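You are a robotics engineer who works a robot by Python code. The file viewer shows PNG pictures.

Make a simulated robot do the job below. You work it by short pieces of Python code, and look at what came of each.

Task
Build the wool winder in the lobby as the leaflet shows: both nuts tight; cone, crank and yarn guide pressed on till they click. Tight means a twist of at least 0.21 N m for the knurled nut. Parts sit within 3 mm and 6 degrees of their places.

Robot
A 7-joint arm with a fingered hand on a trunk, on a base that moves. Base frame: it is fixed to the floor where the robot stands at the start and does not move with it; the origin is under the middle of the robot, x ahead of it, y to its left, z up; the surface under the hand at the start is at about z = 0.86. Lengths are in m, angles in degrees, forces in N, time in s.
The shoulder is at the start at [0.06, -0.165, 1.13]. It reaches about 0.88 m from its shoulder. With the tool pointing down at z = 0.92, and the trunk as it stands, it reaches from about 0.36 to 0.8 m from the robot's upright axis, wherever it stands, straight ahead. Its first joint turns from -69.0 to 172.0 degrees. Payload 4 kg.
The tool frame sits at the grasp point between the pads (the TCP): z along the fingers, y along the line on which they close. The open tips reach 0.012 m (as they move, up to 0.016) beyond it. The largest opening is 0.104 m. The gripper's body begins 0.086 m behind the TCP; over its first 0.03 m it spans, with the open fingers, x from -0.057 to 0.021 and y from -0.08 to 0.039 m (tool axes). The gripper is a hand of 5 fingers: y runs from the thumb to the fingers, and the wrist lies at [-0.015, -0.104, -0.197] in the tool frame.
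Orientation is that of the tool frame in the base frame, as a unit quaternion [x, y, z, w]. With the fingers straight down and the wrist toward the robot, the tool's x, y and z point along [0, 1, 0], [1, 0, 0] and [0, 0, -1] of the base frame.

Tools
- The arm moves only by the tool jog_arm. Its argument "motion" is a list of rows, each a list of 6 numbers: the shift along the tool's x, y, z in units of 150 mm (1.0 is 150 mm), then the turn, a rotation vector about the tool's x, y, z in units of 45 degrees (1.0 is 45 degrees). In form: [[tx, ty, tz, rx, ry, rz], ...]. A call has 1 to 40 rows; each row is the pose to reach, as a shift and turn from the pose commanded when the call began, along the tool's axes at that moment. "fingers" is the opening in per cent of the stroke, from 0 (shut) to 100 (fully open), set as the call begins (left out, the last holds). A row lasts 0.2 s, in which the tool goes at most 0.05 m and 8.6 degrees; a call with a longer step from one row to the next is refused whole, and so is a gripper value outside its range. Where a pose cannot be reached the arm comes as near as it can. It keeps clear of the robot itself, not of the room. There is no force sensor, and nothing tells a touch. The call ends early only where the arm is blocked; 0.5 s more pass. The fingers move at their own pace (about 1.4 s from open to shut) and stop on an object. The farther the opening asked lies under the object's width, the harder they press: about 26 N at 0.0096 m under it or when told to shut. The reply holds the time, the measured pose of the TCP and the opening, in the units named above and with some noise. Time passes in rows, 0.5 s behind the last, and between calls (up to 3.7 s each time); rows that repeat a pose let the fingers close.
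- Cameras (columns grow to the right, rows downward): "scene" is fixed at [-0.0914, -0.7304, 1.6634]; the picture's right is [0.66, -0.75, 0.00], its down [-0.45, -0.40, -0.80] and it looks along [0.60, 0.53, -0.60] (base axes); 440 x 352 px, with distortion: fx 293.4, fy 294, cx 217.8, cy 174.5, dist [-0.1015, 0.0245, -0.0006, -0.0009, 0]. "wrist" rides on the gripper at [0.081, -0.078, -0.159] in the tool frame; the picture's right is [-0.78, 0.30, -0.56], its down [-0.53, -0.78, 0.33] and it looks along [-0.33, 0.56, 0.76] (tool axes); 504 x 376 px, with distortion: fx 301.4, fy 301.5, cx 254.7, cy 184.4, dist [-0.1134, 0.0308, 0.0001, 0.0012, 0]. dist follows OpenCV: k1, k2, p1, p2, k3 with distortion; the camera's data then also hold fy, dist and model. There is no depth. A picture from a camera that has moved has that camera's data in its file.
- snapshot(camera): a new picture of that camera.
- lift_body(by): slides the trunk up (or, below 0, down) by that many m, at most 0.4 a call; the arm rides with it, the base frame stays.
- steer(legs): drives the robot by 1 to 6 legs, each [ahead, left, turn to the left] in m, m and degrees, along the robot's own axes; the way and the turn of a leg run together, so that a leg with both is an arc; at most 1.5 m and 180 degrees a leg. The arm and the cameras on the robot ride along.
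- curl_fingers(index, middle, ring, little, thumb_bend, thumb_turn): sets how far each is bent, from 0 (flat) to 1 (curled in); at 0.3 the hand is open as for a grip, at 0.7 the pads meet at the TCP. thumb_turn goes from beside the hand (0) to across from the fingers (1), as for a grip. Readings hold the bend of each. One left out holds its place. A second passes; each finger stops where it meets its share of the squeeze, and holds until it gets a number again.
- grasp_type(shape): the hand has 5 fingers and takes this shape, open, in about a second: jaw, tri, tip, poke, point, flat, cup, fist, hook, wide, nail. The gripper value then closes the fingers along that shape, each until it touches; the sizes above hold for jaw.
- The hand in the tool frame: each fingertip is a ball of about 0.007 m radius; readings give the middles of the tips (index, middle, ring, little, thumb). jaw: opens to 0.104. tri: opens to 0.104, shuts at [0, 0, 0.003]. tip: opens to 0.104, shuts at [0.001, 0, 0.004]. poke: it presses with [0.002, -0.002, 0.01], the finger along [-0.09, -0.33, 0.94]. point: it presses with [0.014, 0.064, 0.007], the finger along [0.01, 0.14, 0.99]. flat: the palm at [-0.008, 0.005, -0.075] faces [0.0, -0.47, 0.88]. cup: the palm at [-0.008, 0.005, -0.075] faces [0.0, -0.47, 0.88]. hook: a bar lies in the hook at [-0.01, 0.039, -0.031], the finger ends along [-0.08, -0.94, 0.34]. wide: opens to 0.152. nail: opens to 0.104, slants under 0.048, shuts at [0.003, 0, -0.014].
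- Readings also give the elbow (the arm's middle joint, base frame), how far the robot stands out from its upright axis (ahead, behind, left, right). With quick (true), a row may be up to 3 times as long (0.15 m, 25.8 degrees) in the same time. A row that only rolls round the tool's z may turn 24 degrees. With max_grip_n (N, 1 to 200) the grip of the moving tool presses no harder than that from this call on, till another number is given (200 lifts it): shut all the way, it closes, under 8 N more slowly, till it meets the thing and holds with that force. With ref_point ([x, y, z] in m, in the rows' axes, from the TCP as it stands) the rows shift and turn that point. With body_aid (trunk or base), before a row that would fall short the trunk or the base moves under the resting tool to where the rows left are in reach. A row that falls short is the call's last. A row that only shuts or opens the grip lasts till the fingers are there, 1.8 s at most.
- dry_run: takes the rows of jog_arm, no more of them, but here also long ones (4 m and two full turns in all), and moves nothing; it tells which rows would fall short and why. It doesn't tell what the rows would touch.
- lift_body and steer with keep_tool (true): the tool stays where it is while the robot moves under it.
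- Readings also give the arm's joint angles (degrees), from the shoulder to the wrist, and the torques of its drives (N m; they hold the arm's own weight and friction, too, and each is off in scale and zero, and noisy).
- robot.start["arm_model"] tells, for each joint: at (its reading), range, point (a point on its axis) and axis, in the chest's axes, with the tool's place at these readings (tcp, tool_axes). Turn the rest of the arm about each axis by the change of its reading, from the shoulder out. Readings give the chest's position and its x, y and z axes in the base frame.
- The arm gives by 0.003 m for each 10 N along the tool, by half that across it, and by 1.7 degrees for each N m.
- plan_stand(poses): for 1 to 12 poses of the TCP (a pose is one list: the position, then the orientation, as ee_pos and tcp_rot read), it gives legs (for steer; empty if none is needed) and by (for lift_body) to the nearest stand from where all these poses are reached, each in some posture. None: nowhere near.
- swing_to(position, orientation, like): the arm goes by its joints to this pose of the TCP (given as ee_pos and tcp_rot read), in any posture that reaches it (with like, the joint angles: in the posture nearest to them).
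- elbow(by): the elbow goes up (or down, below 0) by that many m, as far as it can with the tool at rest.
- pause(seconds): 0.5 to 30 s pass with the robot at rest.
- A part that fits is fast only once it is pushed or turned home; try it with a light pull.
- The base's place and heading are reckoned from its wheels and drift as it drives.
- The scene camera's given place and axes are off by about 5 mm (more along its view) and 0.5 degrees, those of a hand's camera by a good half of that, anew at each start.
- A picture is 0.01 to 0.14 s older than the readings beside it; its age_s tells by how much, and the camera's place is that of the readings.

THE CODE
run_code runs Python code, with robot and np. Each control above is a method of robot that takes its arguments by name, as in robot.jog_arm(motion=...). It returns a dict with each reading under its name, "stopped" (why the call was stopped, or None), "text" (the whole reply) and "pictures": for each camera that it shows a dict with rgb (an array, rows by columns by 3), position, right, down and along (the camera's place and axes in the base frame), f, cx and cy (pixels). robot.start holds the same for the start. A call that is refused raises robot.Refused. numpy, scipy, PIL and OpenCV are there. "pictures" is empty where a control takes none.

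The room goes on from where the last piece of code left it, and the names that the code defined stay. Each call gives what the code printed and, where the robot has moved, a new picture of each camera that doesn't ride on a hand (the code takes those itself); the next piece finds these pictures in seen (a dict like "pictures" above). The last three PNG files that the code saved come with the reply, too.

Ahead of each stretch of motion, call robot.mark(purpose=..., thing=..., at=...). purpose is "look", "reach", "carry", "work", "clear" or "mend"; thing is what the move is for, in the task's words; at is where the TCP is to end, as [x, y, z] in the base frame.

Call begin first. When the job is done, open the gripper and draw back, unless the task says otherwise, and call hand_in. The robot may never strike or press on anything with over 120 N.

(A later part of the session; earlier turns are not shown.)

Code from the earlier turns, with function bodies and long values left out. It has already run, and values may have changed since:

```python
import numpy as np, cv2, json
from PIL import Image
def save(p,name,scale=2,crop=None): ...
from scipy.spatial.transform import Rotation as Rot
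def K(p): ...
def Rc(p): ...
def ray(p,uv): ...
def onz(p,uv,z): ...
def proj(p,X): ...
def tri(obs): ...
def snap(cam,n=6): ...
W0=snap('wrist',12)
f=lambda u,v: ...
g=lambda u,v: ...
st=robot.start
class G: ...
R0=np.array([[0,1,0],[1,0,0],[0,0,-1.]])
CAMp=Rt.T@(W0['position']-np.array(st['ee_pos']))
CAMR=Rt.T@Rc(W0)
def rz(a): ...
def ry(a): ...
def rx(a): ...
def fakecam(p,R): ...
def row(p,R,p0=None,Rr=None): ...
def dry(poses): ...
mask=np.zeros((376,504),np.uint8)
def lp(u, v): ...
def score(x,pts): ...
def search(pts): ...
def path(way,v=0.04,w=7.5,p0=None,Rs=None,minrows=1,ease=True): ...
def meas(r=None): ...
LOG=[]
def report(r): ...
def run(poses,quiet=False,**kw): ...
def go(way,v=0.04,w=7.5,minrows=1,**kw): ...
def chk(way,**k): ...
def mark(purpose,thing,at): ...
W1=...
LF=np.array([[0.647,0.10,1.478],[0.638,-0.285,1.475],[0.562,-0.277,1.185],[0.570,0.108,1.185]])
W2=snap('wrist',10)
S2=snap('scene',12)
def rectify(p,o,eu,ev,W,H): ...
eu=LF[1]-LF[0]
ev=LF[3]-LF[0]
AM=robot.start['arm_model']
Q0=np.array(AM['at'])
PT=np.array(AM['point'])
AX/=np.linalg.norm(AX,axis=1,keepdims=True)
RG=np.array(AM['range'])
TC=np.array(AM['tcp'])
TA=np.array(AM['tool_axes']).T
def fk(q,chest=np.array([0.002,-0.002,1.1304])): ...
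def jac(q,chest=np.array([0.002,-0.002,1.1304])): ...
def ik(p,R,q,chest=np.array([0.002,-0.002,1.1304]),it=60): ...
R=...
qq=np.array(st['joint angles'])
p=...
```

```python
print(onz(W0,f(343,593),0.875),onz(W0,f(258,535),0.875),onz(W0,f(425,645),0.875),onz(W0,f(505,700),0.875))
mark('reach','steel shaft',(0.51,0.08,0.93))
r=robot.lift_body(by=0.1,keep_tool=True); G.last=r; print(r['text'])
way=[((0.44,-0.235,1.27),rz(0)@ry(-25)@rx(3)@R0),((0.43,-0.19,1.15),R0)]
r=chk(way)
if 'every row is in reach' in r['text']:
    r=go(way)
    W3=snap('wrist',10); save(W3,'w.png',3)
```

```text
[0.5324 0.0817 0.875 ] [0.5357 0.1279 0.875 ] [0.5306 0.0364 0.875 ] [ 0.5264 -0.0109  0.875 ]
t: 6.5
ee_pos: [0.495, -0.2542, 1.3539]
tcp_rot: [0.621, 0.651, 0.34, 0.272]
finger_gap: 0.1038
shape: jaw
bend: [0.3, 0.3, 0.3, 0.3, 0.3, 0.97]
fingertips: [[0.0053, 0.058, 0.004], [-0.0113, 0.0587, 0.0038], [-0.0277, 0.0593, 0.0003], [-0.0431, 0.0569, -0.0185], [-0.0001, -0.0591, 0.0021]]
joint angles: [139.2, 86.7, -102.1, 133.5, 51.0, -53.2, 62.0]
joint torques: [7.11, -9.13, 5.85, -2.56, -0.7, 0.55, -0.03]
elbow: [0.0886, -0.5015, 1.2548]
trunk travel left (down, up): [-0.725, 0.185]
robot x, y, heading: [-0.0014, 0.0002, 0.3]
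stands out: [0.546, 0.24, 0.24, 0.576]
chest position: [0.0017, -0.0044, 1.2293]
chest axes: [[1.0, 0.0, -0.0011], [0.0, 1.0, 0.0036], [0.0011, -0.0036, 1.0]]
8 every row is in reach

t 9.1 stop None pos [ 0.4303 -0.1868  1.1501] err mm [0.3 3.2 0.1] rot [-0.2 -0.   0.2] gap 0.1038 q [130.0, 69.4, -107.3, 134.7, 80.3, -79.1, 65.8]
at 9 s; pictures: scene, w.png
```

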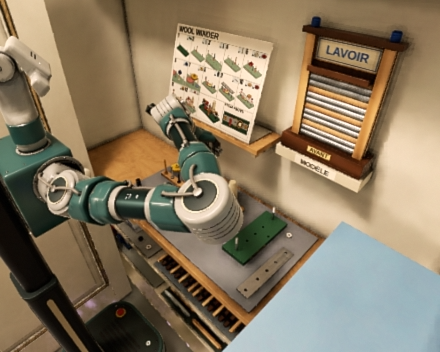

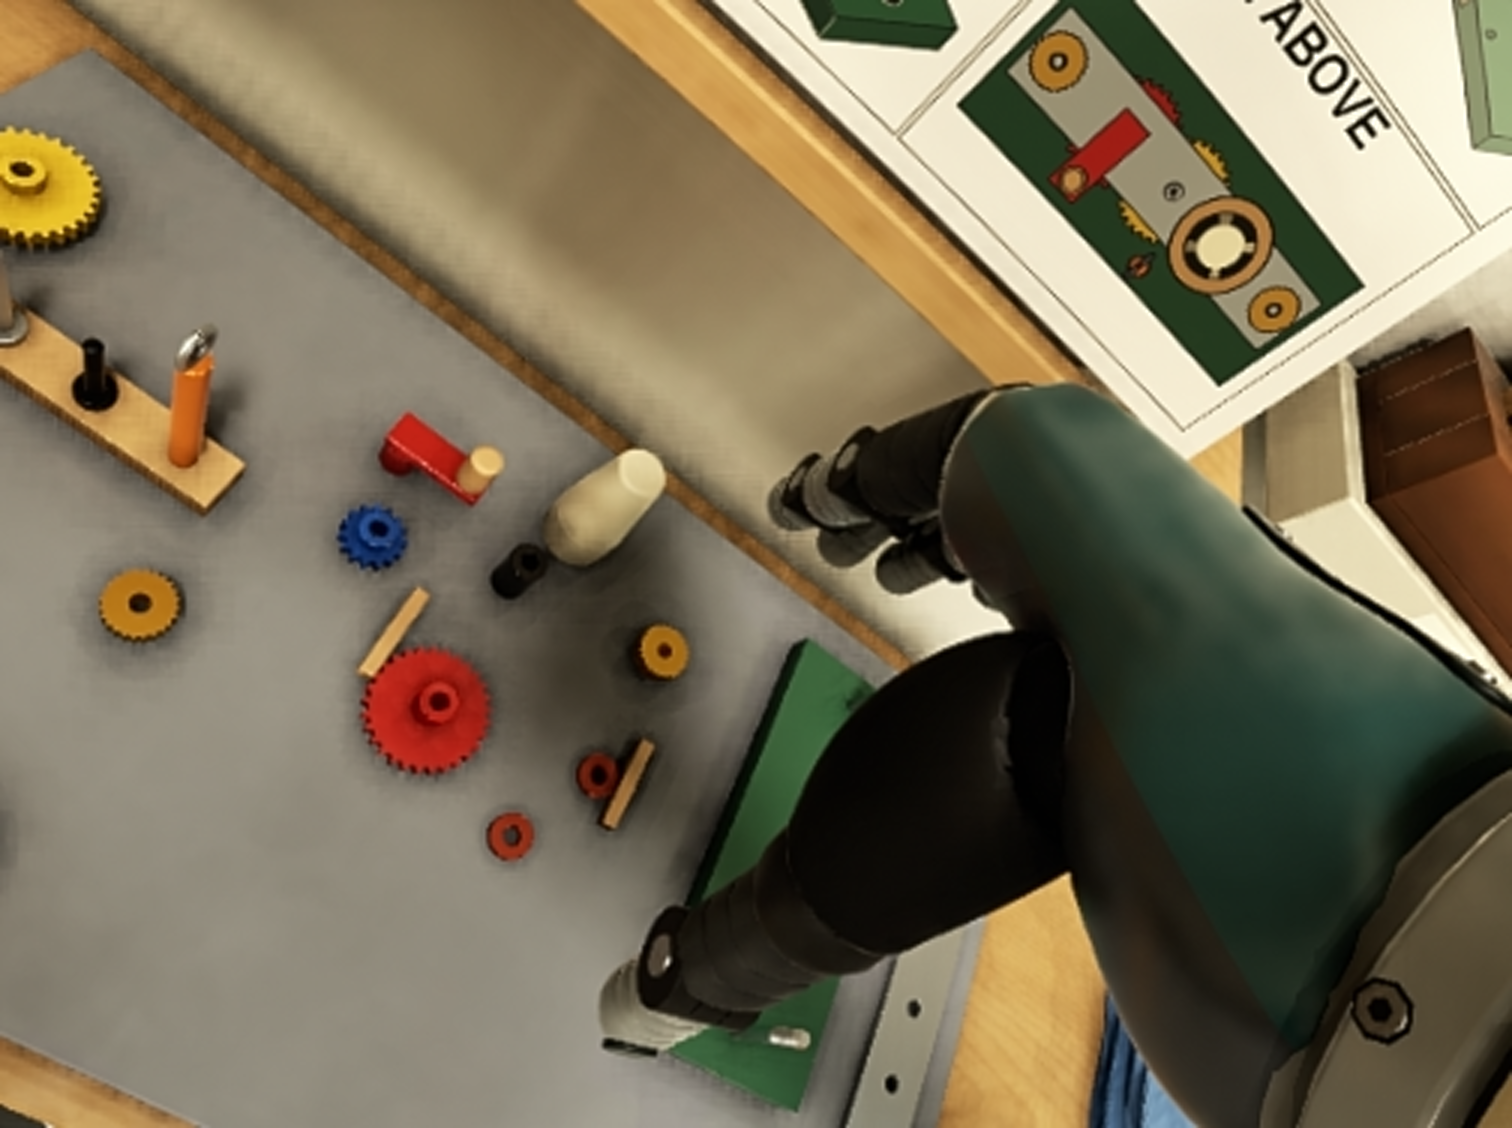

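```python
PTS={}
for n,a,b in [('nutA',(488,848),(140,603)),('washA',(789,1017),(511,836)),('yel',(343,430),(22,170)),('blue',(665,748),(378,528)),('blacktop',(449,622),(93,346)),('knob',(763,685),(486,461)),('spacerA',(796,768),(529,563)),('rackc',(528,746),(205,509)),('rackc2',(553,697),(245,465)),('mat',(365,282),(92,50)),('stick1',(705,798),(423,590)),('guidetop',(594,630),(208,327)),('crankc',(683,635),(409,414))]:
    X,e=tri([(W0,f(*a)),(W3,f(*b))]); PTS[n]=X; print(n,X,e)
for (r,W) in [(LOG[2][2],W3)]:
    p,R=meas(r); print(R.T@(W['position']-p), np.degrees(Rot.from_matrix(CAMR.T@R.T@Rc(W)).as_rotvec()), fk(r['joint angles'],np.array(r['chest position']))[0]-p)
save(W3,'a.png',8,(100,125,240,300))
```

```text
nutA [ 0.4571 -0.0328  0.8854] [[-0.0, 0.1], [0.1, -0.1]]
washA [ 0.4473 -0.2248  0.8737] [[0.0, 0.0], [0.0, -0.0]]
yel [0.5936 0.1237 0.8969] [[-0.2, 0.2], [0.3, -0.2]]
blue [ 0.5425 -0.0958  0.886 ] [[0.2, -0.2], [-0.1, 0.2]]
blacktop [0.5265 0.0371 0.9258] [[-0.2, 0.2], [0.3, -0.2]]
knob [ 0.586  -0.1201  0.9216] [[0.1, -0.1], [-0.1, 0.1]]
spacerA [ 0.5623 -0.1652  0.9029] [[-0.1, 0.2], [0.2, -0.2]]
rackc [ 0.508  -0.0293  0.8841] [[-0.3, 0.4], [0.4, -0.4]]
rackc2 [ 0.5368 -0.0303  0.8824] [[-0.2, 0.4], [0.4, -0.4]]
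mat [0.6907 0.1654 0.8727] [[0.0, 0.0], [0.1, -0.0]]
stick1 [ 0.5301 -0.1297  0.8812] [[-0.1, 0.2], [0.2, -0.2]]
guidetop [ 0.5302 -0.0077  0.986 ] [[-0.4, 0.5], [0.5, -0.5]]
crankc [ 0.5995 -0.0769  0.8963] [[0.1, -0.0], [-0.0, 0.0]]
[ 0.0811 -0.0782 -0.1596] [ 0.1189 -0.2512  0.1103] [-0.002   0.0007  0.0032]
at 9 s; pictures: a.png
```

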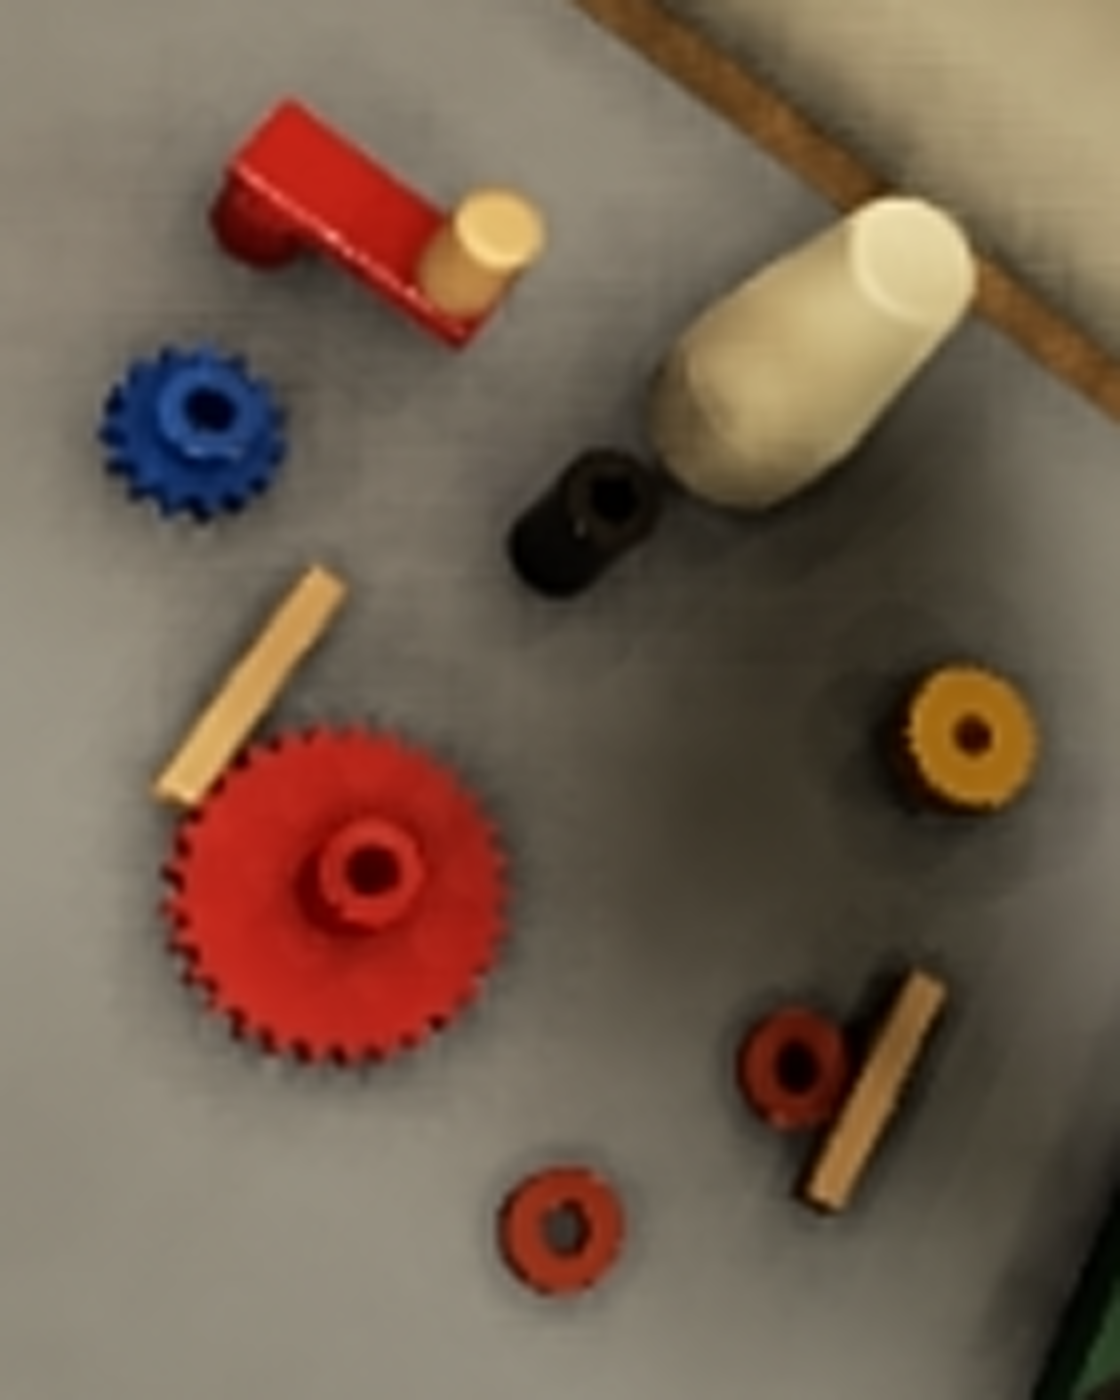

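```python
way=[((0.475,0.0,1.07),R0)]
r=go(way)
W4=snap('wrist',10); save(W4,'a.png',3)
r=robot.grasp_type(shape='tri'); G.last=r; print(r['text'])
W4b=snap('wrist',10); save(W4b,'w.png',3)
S4=snap('scene',10); save(S4,'s.png',8,(100,90,220,220))
```

```text
t 11.0 stop None pos [0.473  0.002  1.0696] err mm [-2.   2.  -0.4] rot [-0.2  0.2  0.2] gap 0.1038 q [116.1, 29.6, -109.7, 124.1, 67.4, -75.3, 99.0]
t: 11.9
ee_pos: [0.4729, 0.0019, 1.0697]
tcp_rot: [0.706, 0.708, -0.001, 0.001]
finger_gap: 0.1023
shape: tri
bend: [0.31, 0.3, 0.93, 0.92, 0.3, 0.97]
fingertips: [[0.0084, 0.058, 0.0031], [-0.0092, 0.0589, 0.0044], [-0.0249, -0.0069, -0.0516], [-0.0358, -0.0086, -0.0551], [-0.0001, -0.0591, 0.0021]]
joint angles: [116.1, 29.7, -109.7, 124.1, 67.3, -75.3, 99.0]
joint torques: [14.98, 0.11, 6.12, -1.9, -0.68, -0.09, 0.0]
elbow: [0.3363, -0.3167, 1.359]
trunk travel left (down, up): [-0.725, 0.185]
robot x, y, heading: [-0.0014, 0.0002, 0.3]
stands out: [0.549, 0.24, 0.24, 0.39]
chest position: [0.0032, -0.0029, 1.2306]
chest axes: [[1.0, 0.0, -0.0025], [0.0, 1.0, 0.0018], [0.0025, -0.0018, 1.0]]
at 12 s; pictures: scene, a.png, w.png, s.png
```

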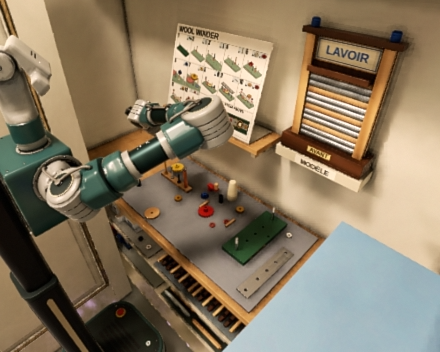

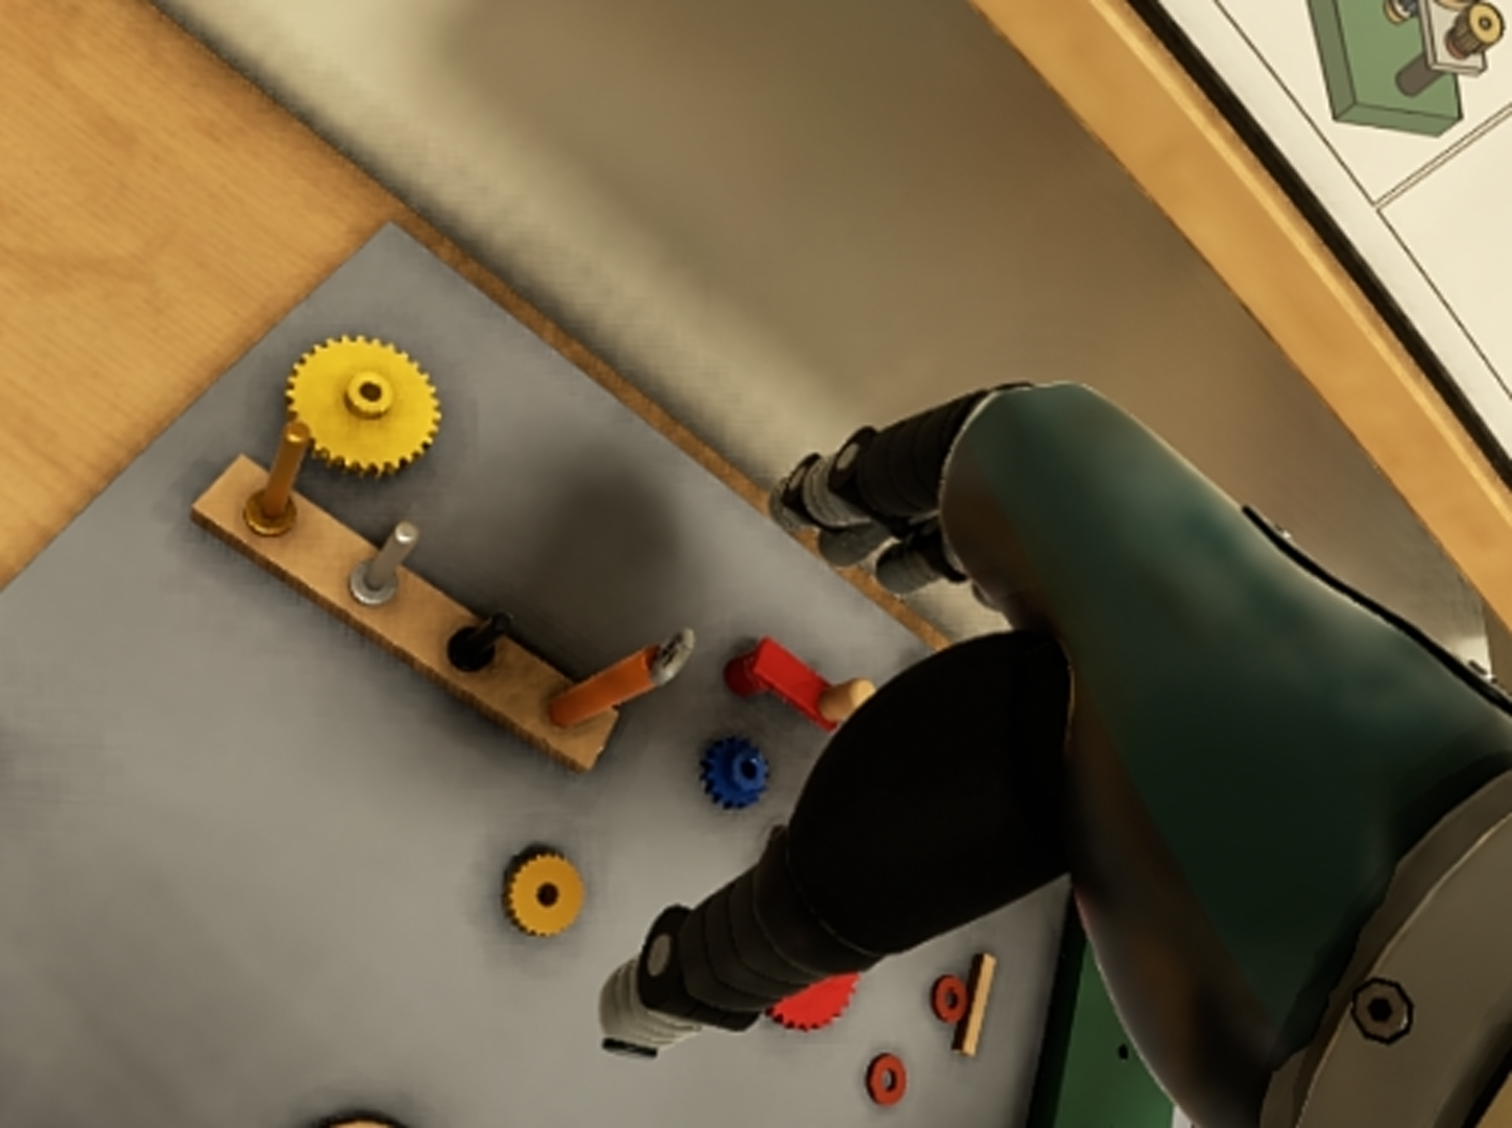

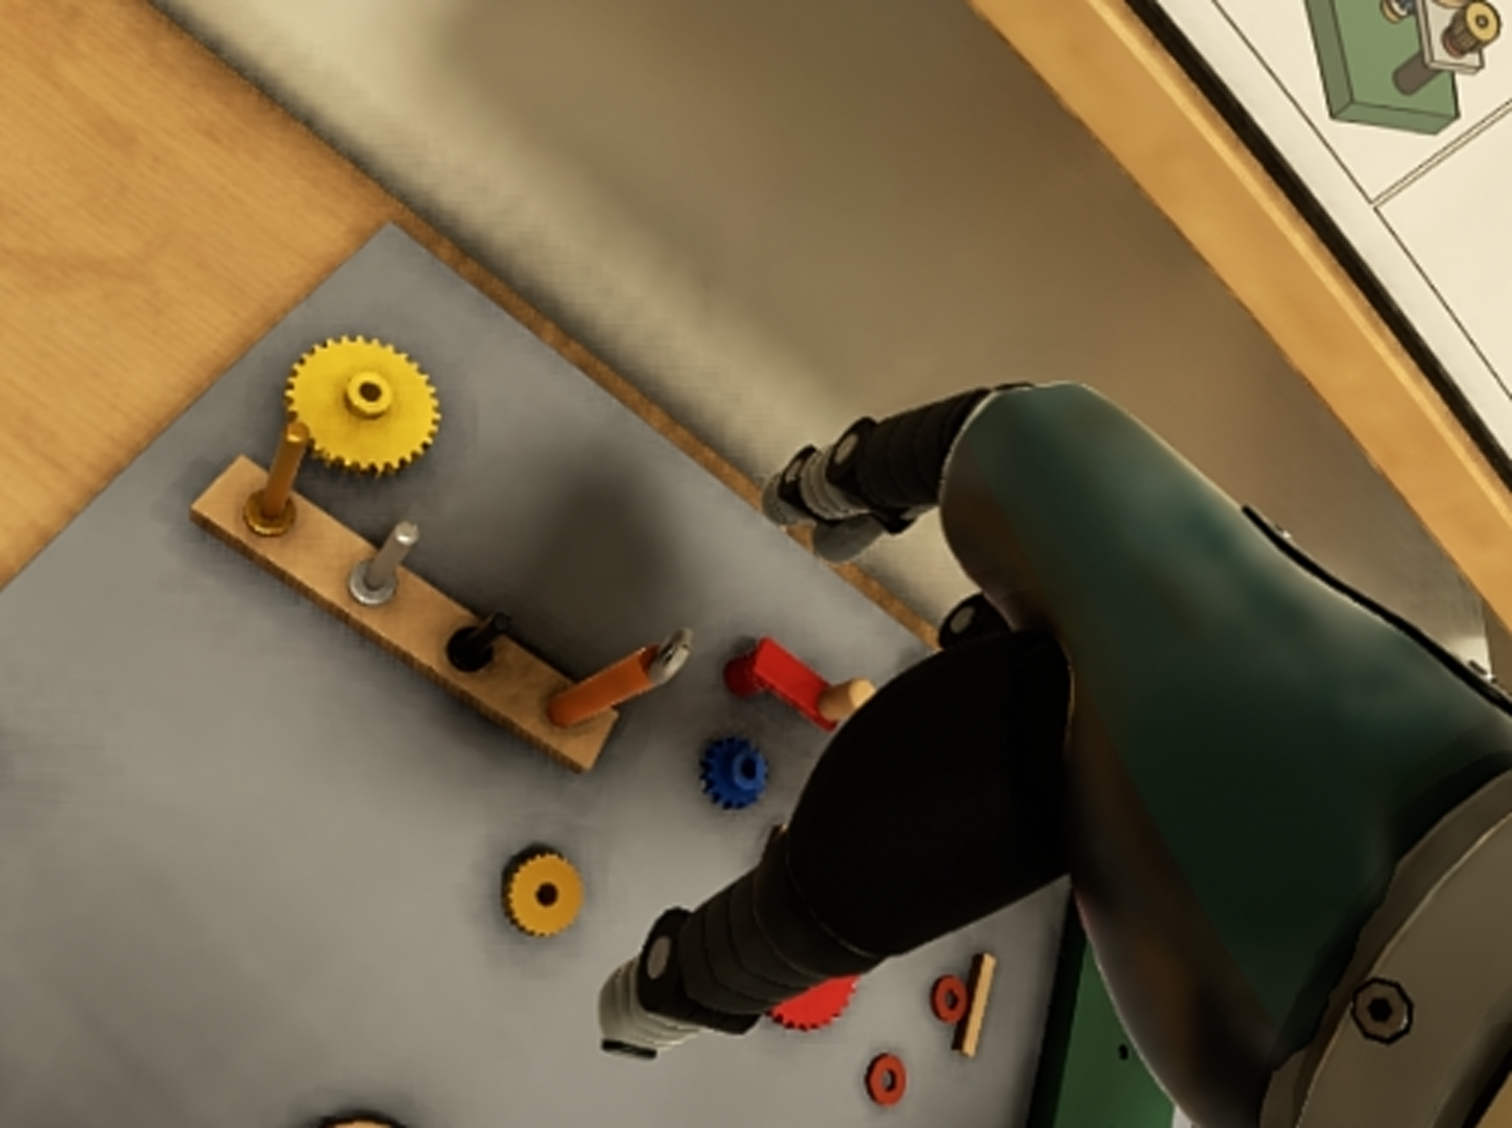

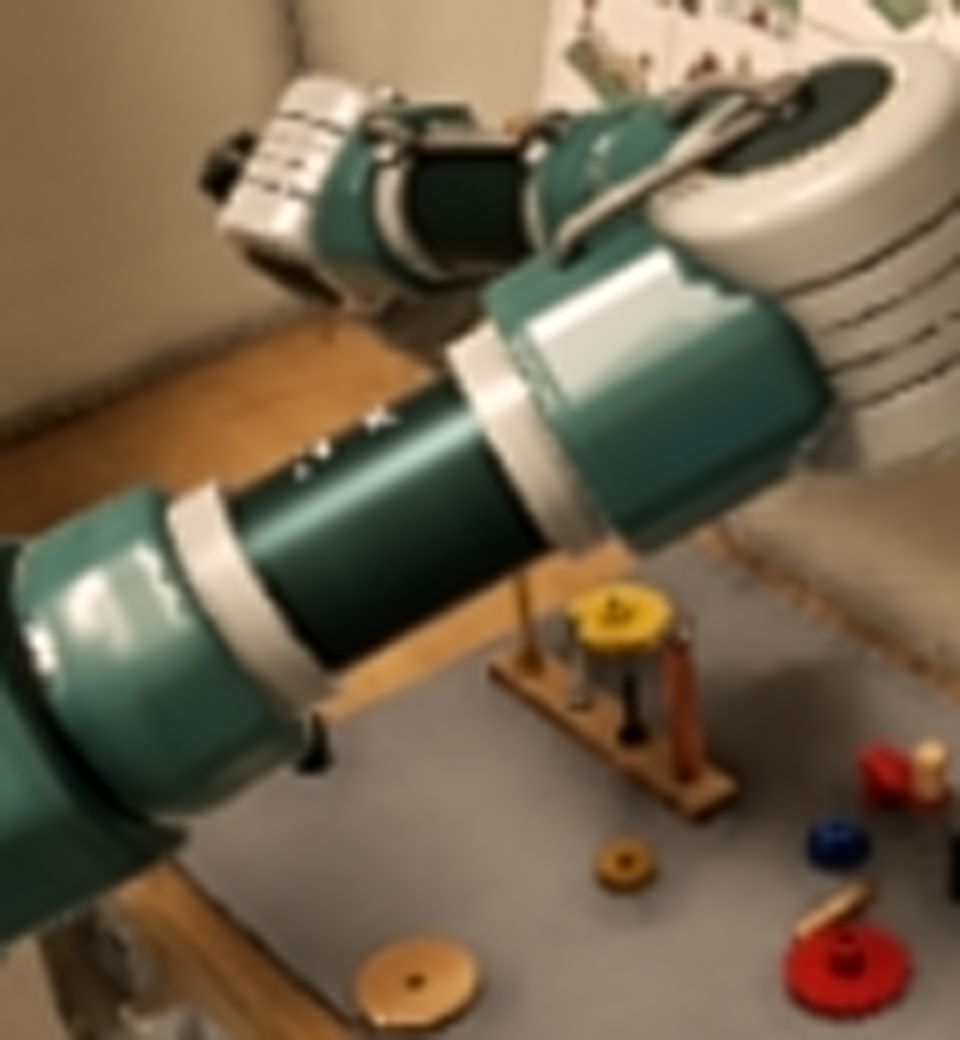

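```python
for W in (W0,W3,W4,W4b): print(W['position'],W['right'],W['down'],W['along'])
print(repr(W4['position']), W4['position'][0], W4['right'][0])
sift=cv2.SIFT_create(contrastThreshold=0.02,edgeThreshold=8)
hm=cv2.dilate(mask,np.ones((15,15),np.uint8))
def feats(W):
    gimg=cv2.cvtColor(W['rgb'],cv2.COLOR_RGB2GRAY); gimg=cv2.resize(gimg,None,fx=2,fy=2,interpolation=cv2.INTER_CUBIC)
    k,d=sift.detectAndCompute(gimg,cv2.resize((1-hm)*255,None,fx=2,fy=2,interpolation=cv2.INTER_NEAREST))
    return np.array([(a.pt[0]-.5-.25,a.pt[1]-.5-.25) for a in k])/2,d
VW=[W0,W1,W2,W3,W4]; FE=[feats(W) for W in VW]
bf=cv2.BFMatcher(); PAIRS=[]
for i in range(5):
    for j in range(i+1,5):
        m=bf.knnMatch(FE[i][1],FE[j][1],k=2); n=0;es=[]
        for a,b in m:
            if a.distance<0.8*b.distance:
                X,e=tri([(VW[i],FE[i][0][a.queryIdx]),(VW[j],FE[j][0][a.trainIdx])])
                if np.abs(e).max()<3 and 0.3<X[0]<0.75 and 0.85<X[2]<1.7:
                    PAIRS.append((i,j,FE[i][0][a.queryIdx],FE[j][0][a.trainIdx],X)); n+=1; es.append(e)
        print(i,j,n,np.median(es,0).round(2).tolist() if n else '')
```

```text
[0.3751 0.0751 1.3091] [ 0.2967 -0.777   0.5551] [-0.7774 -0.5342 -0.3321] [ 0.5546 -0.3331 -0.7625]
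[ 0.3519 -0.1055  1.3095] [ 0.2991 -0.7747  0.5571] [-0.7749 -0.5379 -0.3321] [ 0.557  -0.3324 -0.7612]
[0.3959 0.0856 1.2307] [ 0.2964 -0.7757  0.5571] [-0.7759 -0.5357 -0.3331] [ 0.5568 -0.3335 -0.7607]
[0.3957 0.0854 1.2308] [ 0.2965 -0.7759  0.5569] [-0.7754 -0.5359 -0.3338] [ 0.5574 -0.3329 -0.7605]
array([0.3959, 0.0856, 1.2307]) 0.39590000000000003 0.29640000000000005
0 1 93 [[0.0, 0.0], [0.0, 0.0]]
0 2 69 [[0.3, -0.3], [-0.2, 0.4]]
0 3 21 [[-0.1, 0.2], [0.2, -0.2]]
0 4 94 [[-0.2, -0.4], [0.2, 0.45]]
1 2 199 [[0.1, -0.4], [-0.3, 0.4]]
1 3 4 [[0.1, 0.05], [-0.05, -0.15]]
1 4 11 [[-0.1, -0.3], [-0.2, 0.7]]
2 3 100 [[0.0, 0.4], [0.1, -0.5]]
2 4 0 
3 4 22 [[0.3, -0.3], [-0.25, 0.4]]
at 12 s; pictures: none, as the robot has not moved
```

```python
from scipy.optimize import least_squares
from scipy.sparse import lil_matrix
def orth(M):
    u,s,vt=np.linalg.svd(M); return u@vt
def corr(W,m,d=None):
    q=dict(W); M=orth(Rc(W)); pos=W['position']+M@m[:3]; M=M@Rot.from_rotvec(m[3:6]).as_matrix()
    if d is not None:
        pos=pos+d[:3]; M=Rot.from_rotvec(d[3:6]).as_matrix()@M
    q['position']=pos; q['right'],q['down'],q['along']=M[:,0],M[:,1],M[:,2]; return q
def fproj(p,X):
    c=(np.atleast_2d(X)-p['position'])@Rc(p); x=c[:,0]/c[:,2]; y=c[:,1]/c[:,2]
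    k1,k2,p1,p2,k3=p['dist']; r2=x*x+y*y; a=1+k1*r2+k2*r2*r2
    return np.c_[(x*a+2*p1*x*y+p2*(r2+2*x*x))*p['f']+p['cx'],(y*a+p1*(r2+2*y*y)+2*p2*x*y)*p['fy']+p['cy']]
def tracks(PAIRS):
    par={}
    def find(a):
        par.setdefault(a,a)
        while par[a]!=a:a=par[a]
        return a
    for i,j,a,b,X in PAIRS:
        par[find((i,round(a[0],2),round(a[1],2)))]=find((j,round(b[0],2),round(b[1],2)))
    T={}
    for k in list(par): T.setdefault(find(k),[]).append(k)
    return [t for t in T.values() if len({k[0] for k in t})==len(t)]
def BA(VW,T,sp=0.0004,sr=0.06,m0=np.zeros(6),verbose=True):
    nv=len(VW); X0=np.array([tri([(corr(VW[k[0]],m0),k[1:]) for k in t])[0] for t in T])
    ob=[(np.array([n for n,t in enumerate(T) for k in t if k[0]==i],int),np.array([k[1:] for t in T for k in t if k[0]==i]).reshape(-1,2)) for i in range(nv)]
    sm=np.r_[[0.002]*3,[np.radians(.25)]*3]; sv=np.r_[[sp]*3,[np.radians(sr)]*3]
    def res(x):
        m=x[:6]*sm; X=X0+x[6+6*nv:].reshape(-1,3)*1e-3; out=[x[:6+6*nv]]
        for i in range(nv):
            if len(ob[i][0])==0: continue
            e=(fproj(corr(VW[i],m,x[6+6*i:12+6*i]*sv),X[ob[i][0]])-ob[i][1])/0.2
            n2=(e**2).sum(1,keepdims=True); e=e*np.sqrt(np.log1p(n2/2+1e-12)/(n2/2+1e-12)); out.append(e.ravel())
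        return np.concatenate(out)
    N=6+6*nv+3*len(T); x=np.zeros(N); x[:6]=m0/sm; Mr=len(res(x)); Sp=lil_matrix((Mr,N),dtype=int)
    for i in range(6+6*nv):Sp[i,i]=1
    r0=6+6*nv
    for i in range(nv):
        for n in ob[i][0]:
            for c in list(range(6))+list(range(6+6*i,12+6*i))+list(range(6+6*nv+3*n,9+6*nv+3*n)): Sp[r0,c]=1;Sp[r0+1,c]=1
            r0+=2
    from scipy.optimize._numdiff import approx_derivative,group_columns
    import scipy.sparse as sps, scipy.sparse.linalg as spl
    Sp=Sp.tocsr(); gr=group_columns(Sp); lam=1e-4; c=(res(x)**2).sum()
    for it in range(40):
        J=approx_derivative(res,x,method='2-point',abs_step=1e-5,sparsity=(Sp,gr)); H=(J.T@J).tocsc(); gdt=J.T@res(x)
        for k in range(8):
            dx=-spl.spsolve(H+lam*sps.identity(N),gdt); c2=(res(x+dx)**2).sum()
            if c2<c: break
            lam*=10
        if c2>=c: break
        x=x+dx; lam=max(lam/10,1e-6); done=c-c2<1e-2; c=c2
        if done:break
    lu=spl.splu(H+1e-6*sps.identity(N,format='csc')); C=np.array([lu.solve(np.eye(N,1,-k).ravel())[:6] for k in range(6)])
    m=x[:6]*sm; D=x[6:6+6*nv].reshape(nv,6)*sv
    if verbose:
        print('cost',c,Mr,'mount mm',m[:3]*1e3,'deg',np.degrees(m[3:]),'sd',np.sqrt(np.diag(C))*sm*np.r_[[1e3]*3,[57.3]*3])
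        print((D*np.r_[[1e3]*3,[57.3]*3]).round(2))
    return m,D,X0+x[6+6*nv:].reshape(-1,3)*1e-3
T=tracks(PAIRS); print(len(T))
MC,D,XX=BA(VW,T)
```

```text
470
cost 980.27175794778 1990 mount mm [-0.6738 -0.5173 -1.2188] deg [0.0907 0.014  0.0753] sd [1.5554 0.9049 1.0434 0.1606 0.0954 0.106 ]
[[-0.02  0.16  0.2   0.07 -0.01  0.02]
 [-0.01  0.01  0.34 -0.01 -0.01  0.01]
 [-0.01 -0.02 -0.35  0.01  0.    0.01]
 [ 0.02  0.12  0.04  0.   -0.05 -0.01]
 [ 0.02 -0.27 -0.23 -0.08  0.07 -0.02]]
at 12 s; pictures: none, as the robot has not moved
```

```python
from PIL import ImageDraw
def C(W): return corr(W,MC)
def circ(c,r,n=48,R=np.eye(3)):
    a=np.linspace(0,2*np.pi,n+1); return np.array(c)+(np.c_[np.cos(a),np.sin(a),0*a]*r)@R.T
def zoom(W,uv,half=30,sc=12,curves=(),pts=(),gamma=1.0,grid=True):
    x0=int(round(uv[0]))-half; y0=int(round(uv[1]))-half
    im=np.pad(W['rgb'],((300,300),(300,300),(0,0)))[y0+300:y0+300+2*half,x0+300:x0+300+2*half]
    im=(255*(im/255.)**gamma).astype(np.uint8)
    im=cv2.resize(im,None,fx=sc,fy=sc,interpolation=cv2.INTER_CUBIC).copy()
    tp=lambda q:((np.atleast_2d(q)-[x0,y0]+.5)*sc-.5)
    for k,cv in enumerate(curves):
        col=(0,255,255)
        if isinstance(cv,tuple): cv,col=cv
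        cv2.polylines(im,[np.round(tp(fproj(W,cv))*16).astype(np.int32)],False,col,1,cv2.LINE_AA,4)
    for q in pts:
        a=tp(fproj(W,q))[0]; cv2.drawMarker(im,(int(round(a[0])),int(round(a[1]))),(255,0,255),cv2.MARKER_CROSS,9,1)
    if grid:
        for x in range((x0//10+1)*10,x0+2*half,10):
            a=int(tp((x,0))[0,0]); cv2.line(im,(a,0),(a,8),(255,255,255),1); cv2.putText(im,str(x),(a-12,20),0,0.4,(255,255,255),1)
        for y in range((y0//10+1)*10,y0+2*half,10):
            a=int(tp((0,y))[0,1]); cv2.line(im,(0,a),(8,a),(255,255,255),1); cv2.putText(im,str(y),(10,a+4),0,0.4,(255,255,255),1)
    return im
def sheet(ims,name='z.png',cols=3):
    h=max(i.shape[0] for i in ims); w=max(i.shape[1] for i in ims); rows=(len(ims)+cols-1)//cols
    out=np.zeros((rows*(h+4),min(cols,len(ims))*(w+4),3),np.uint8)
    for k,i in enumerate(ims): out[k//cols*(h+4):k//cols*(h+4)+i.shape[0],k%cols*(w+4):k%cols*(w+4)+i.shape[1]]=i
    Image.fromarray(out).save(name)
print(tri([(C(W0),f(367,549)),(C(W4),f(405,532))]))
print(tri([(C(W0),f(279,468)),(C(W4),f(297,431))]))
print(tri([(C(W0),f(449,622)),(C(W4),f(501,620)),(C(W3),f(93,346))]))
ims=[]
for X in [(0.53,0.082,0.915),(0.528,0.037,0.905)]:
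    for W in (W0,W3,W4): ims.append(zoom(C(W),fproj(C(W),np.array(X))[0],25,11,gamma=.7))
sheet(ims)
```

```text
(array([0.5331, 0.0849, 0.9364]), [[-0.3, -0.6], [0.4, 0.7]])
(array([0.5326, 0.1288, 0.9592]), [[-0.6, -0.3], [0.7, 0.3]])
(array([0.5282, 0.0396, 0.9245]), [[-0.7, -0.6], [0.4, 1.3], [0.5, -0.4]])
at 12 s; pictures: z.png
```

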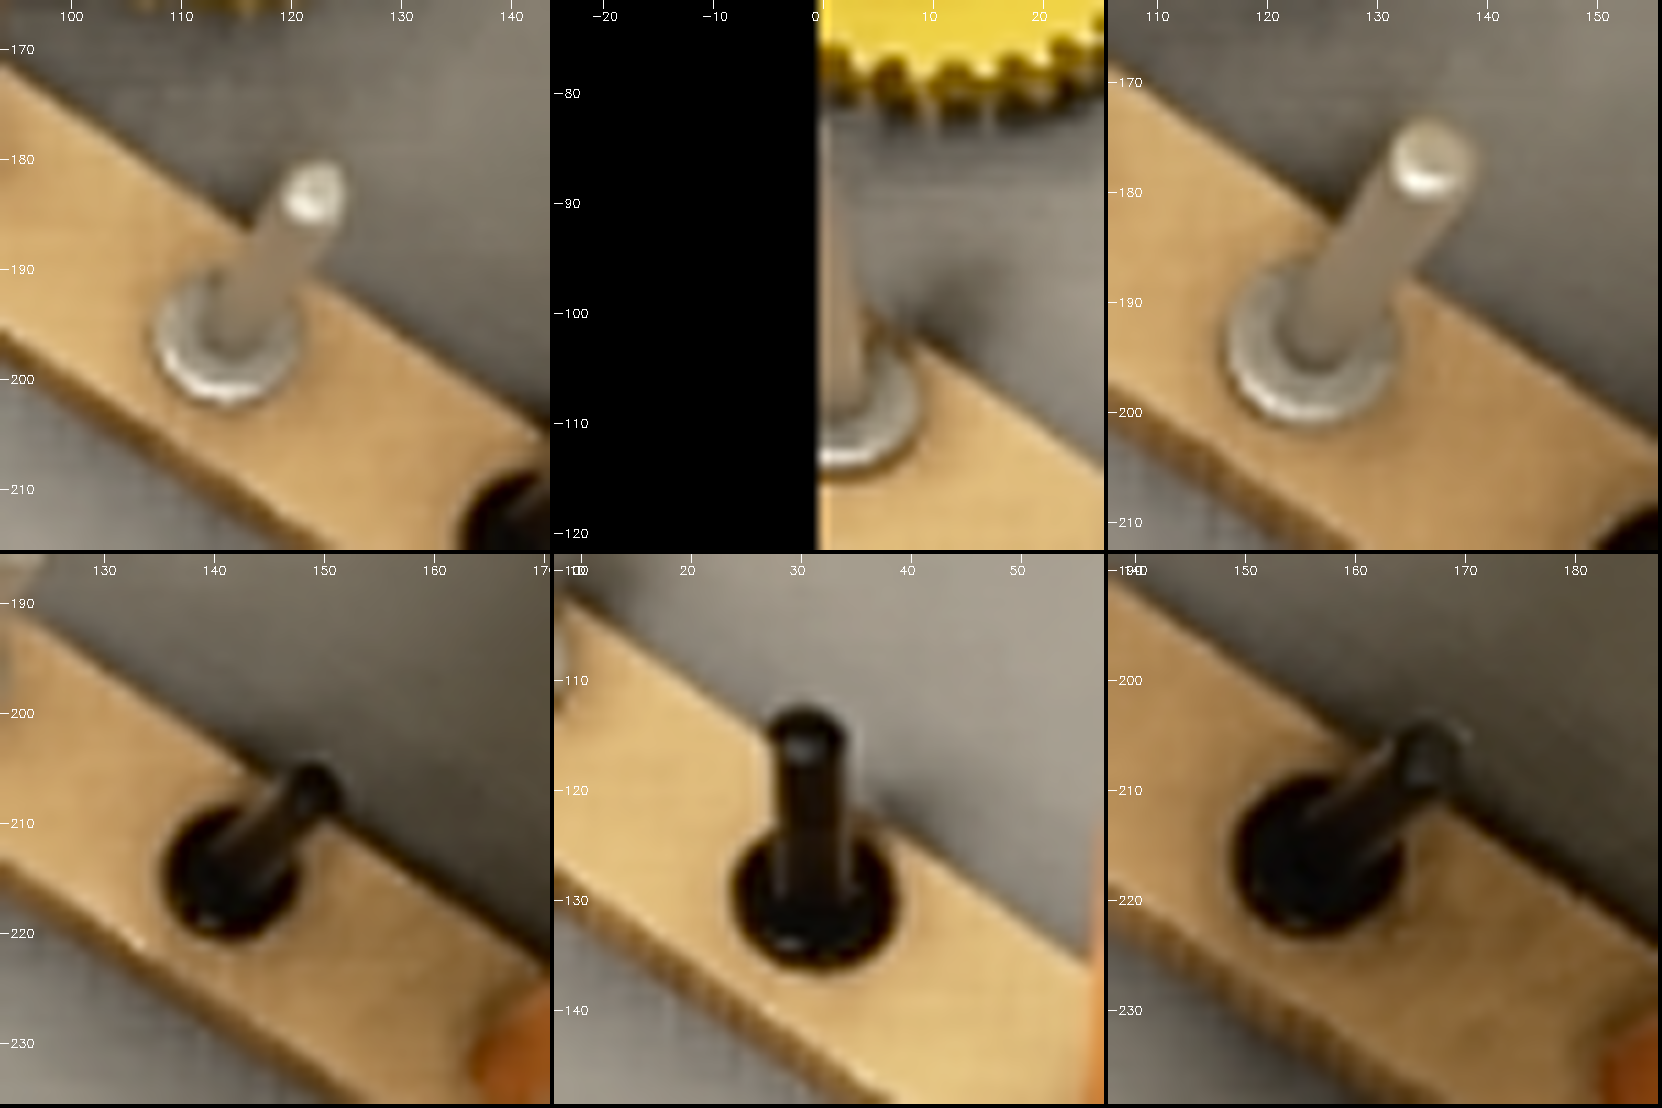

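```python
MS=[]
def addms(r,W):
    p,R=meas(r); MS.append((R.T@(W['position']-p),Rot.from_matrix(R.T@orth(Rc(W)))))
for r_,W in [(st,W0),(LOG[0][2],W1),(LOG[1][2],W2),(LOG[2][2],W3),(LOG[3][2],W4),(G.last,W4b)]: addms(r_,W)
def updm():
    global CAMp,CAMR
    CAMp=np.mean([a for a,b in MS],0); CAMR=Rot.concatenate([b for a,b in MS]).mean().as_matrix()
updm(); print(CAMp)
def tool(W):
    R=orth(Rc(W))@CAMR.T; return W['position']-R@CAMp,R
WS={}
def look(name=None,n=8,show=True):
    W=snap('wrist',n); W['tips']=np.array(G.last['fingertips']); W['cmd']=(G.p.copy(),G.R.copy()); W['r']={k:v for k,v in G.last.items() if k!='pictures'}
    if not MS or getattr(G,'lastt',None)!=G.last['t']:
        addms(G.last,W); G.lastt=G.last['t']; updm()
    p,R=tool(W); G.off=p-G.p; G.roff=R@G.R.T
    print('tool',p,'off mm',(G.off*1e3).round(2),'rot',np.degrees(Rot.from_matrix(G.roff).as_rotvec()).round(2))
    if name: WS[name]=W
    if show: save(W,'w.png',3)
    return W
G.lastt=G.last['t']
for W,l in zip((W1,W2,W3,W4),LOG): 
    p,R=tool(W); print(((p-l[0])*1e3).round(2),np.degrees(Rot.from_matrix(R@l[1].T).as_rotvec()).round(2))
way=[((0.515,0.066,1.02),R0),((0.531,0.081,0.968),R0)]
r=go(way,fingers=30)
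W5=look('W5'); print(r['fingertips'])
```

```text
[ 0.0822 -0.0773 -0.16  ]
[-0.62  1.51 -0.93] [-0.28 -0.21  0.13]
[-0.4   0.97 -0.41] [-0.21  0.23  0.34]
[-0.66  2.32 -0.44] [-0.11  0.07  0.23]
[-1.71  3.28  0.81] [-0.09  0.01  0.07]
t 13.4 stop None pos [0.5287 0.0831 0.9687] err mm [-2.3  2.1  0.7] rot [-0.2  0.2  0.2] gap 0.0337 q [102.5, 13.0, -114.5, 104.8, 57.1, -70.0, 102.9]
tool [0.5285 0.0829 0.9687] off mm [-2.53  1.9   0.7 ] rot [-0.22  0.11  0.08]
[[0.0087, 0.0212, 0.0038], [-0.0081, 0.0232, 0.0048], [-0.0244, -0.0068, -0.0551], [-0.0361, -0.0077, -0.0616], [0.0003, -0.0238, 0.0031]]
at 13 s; pictures: scene, w.png
```

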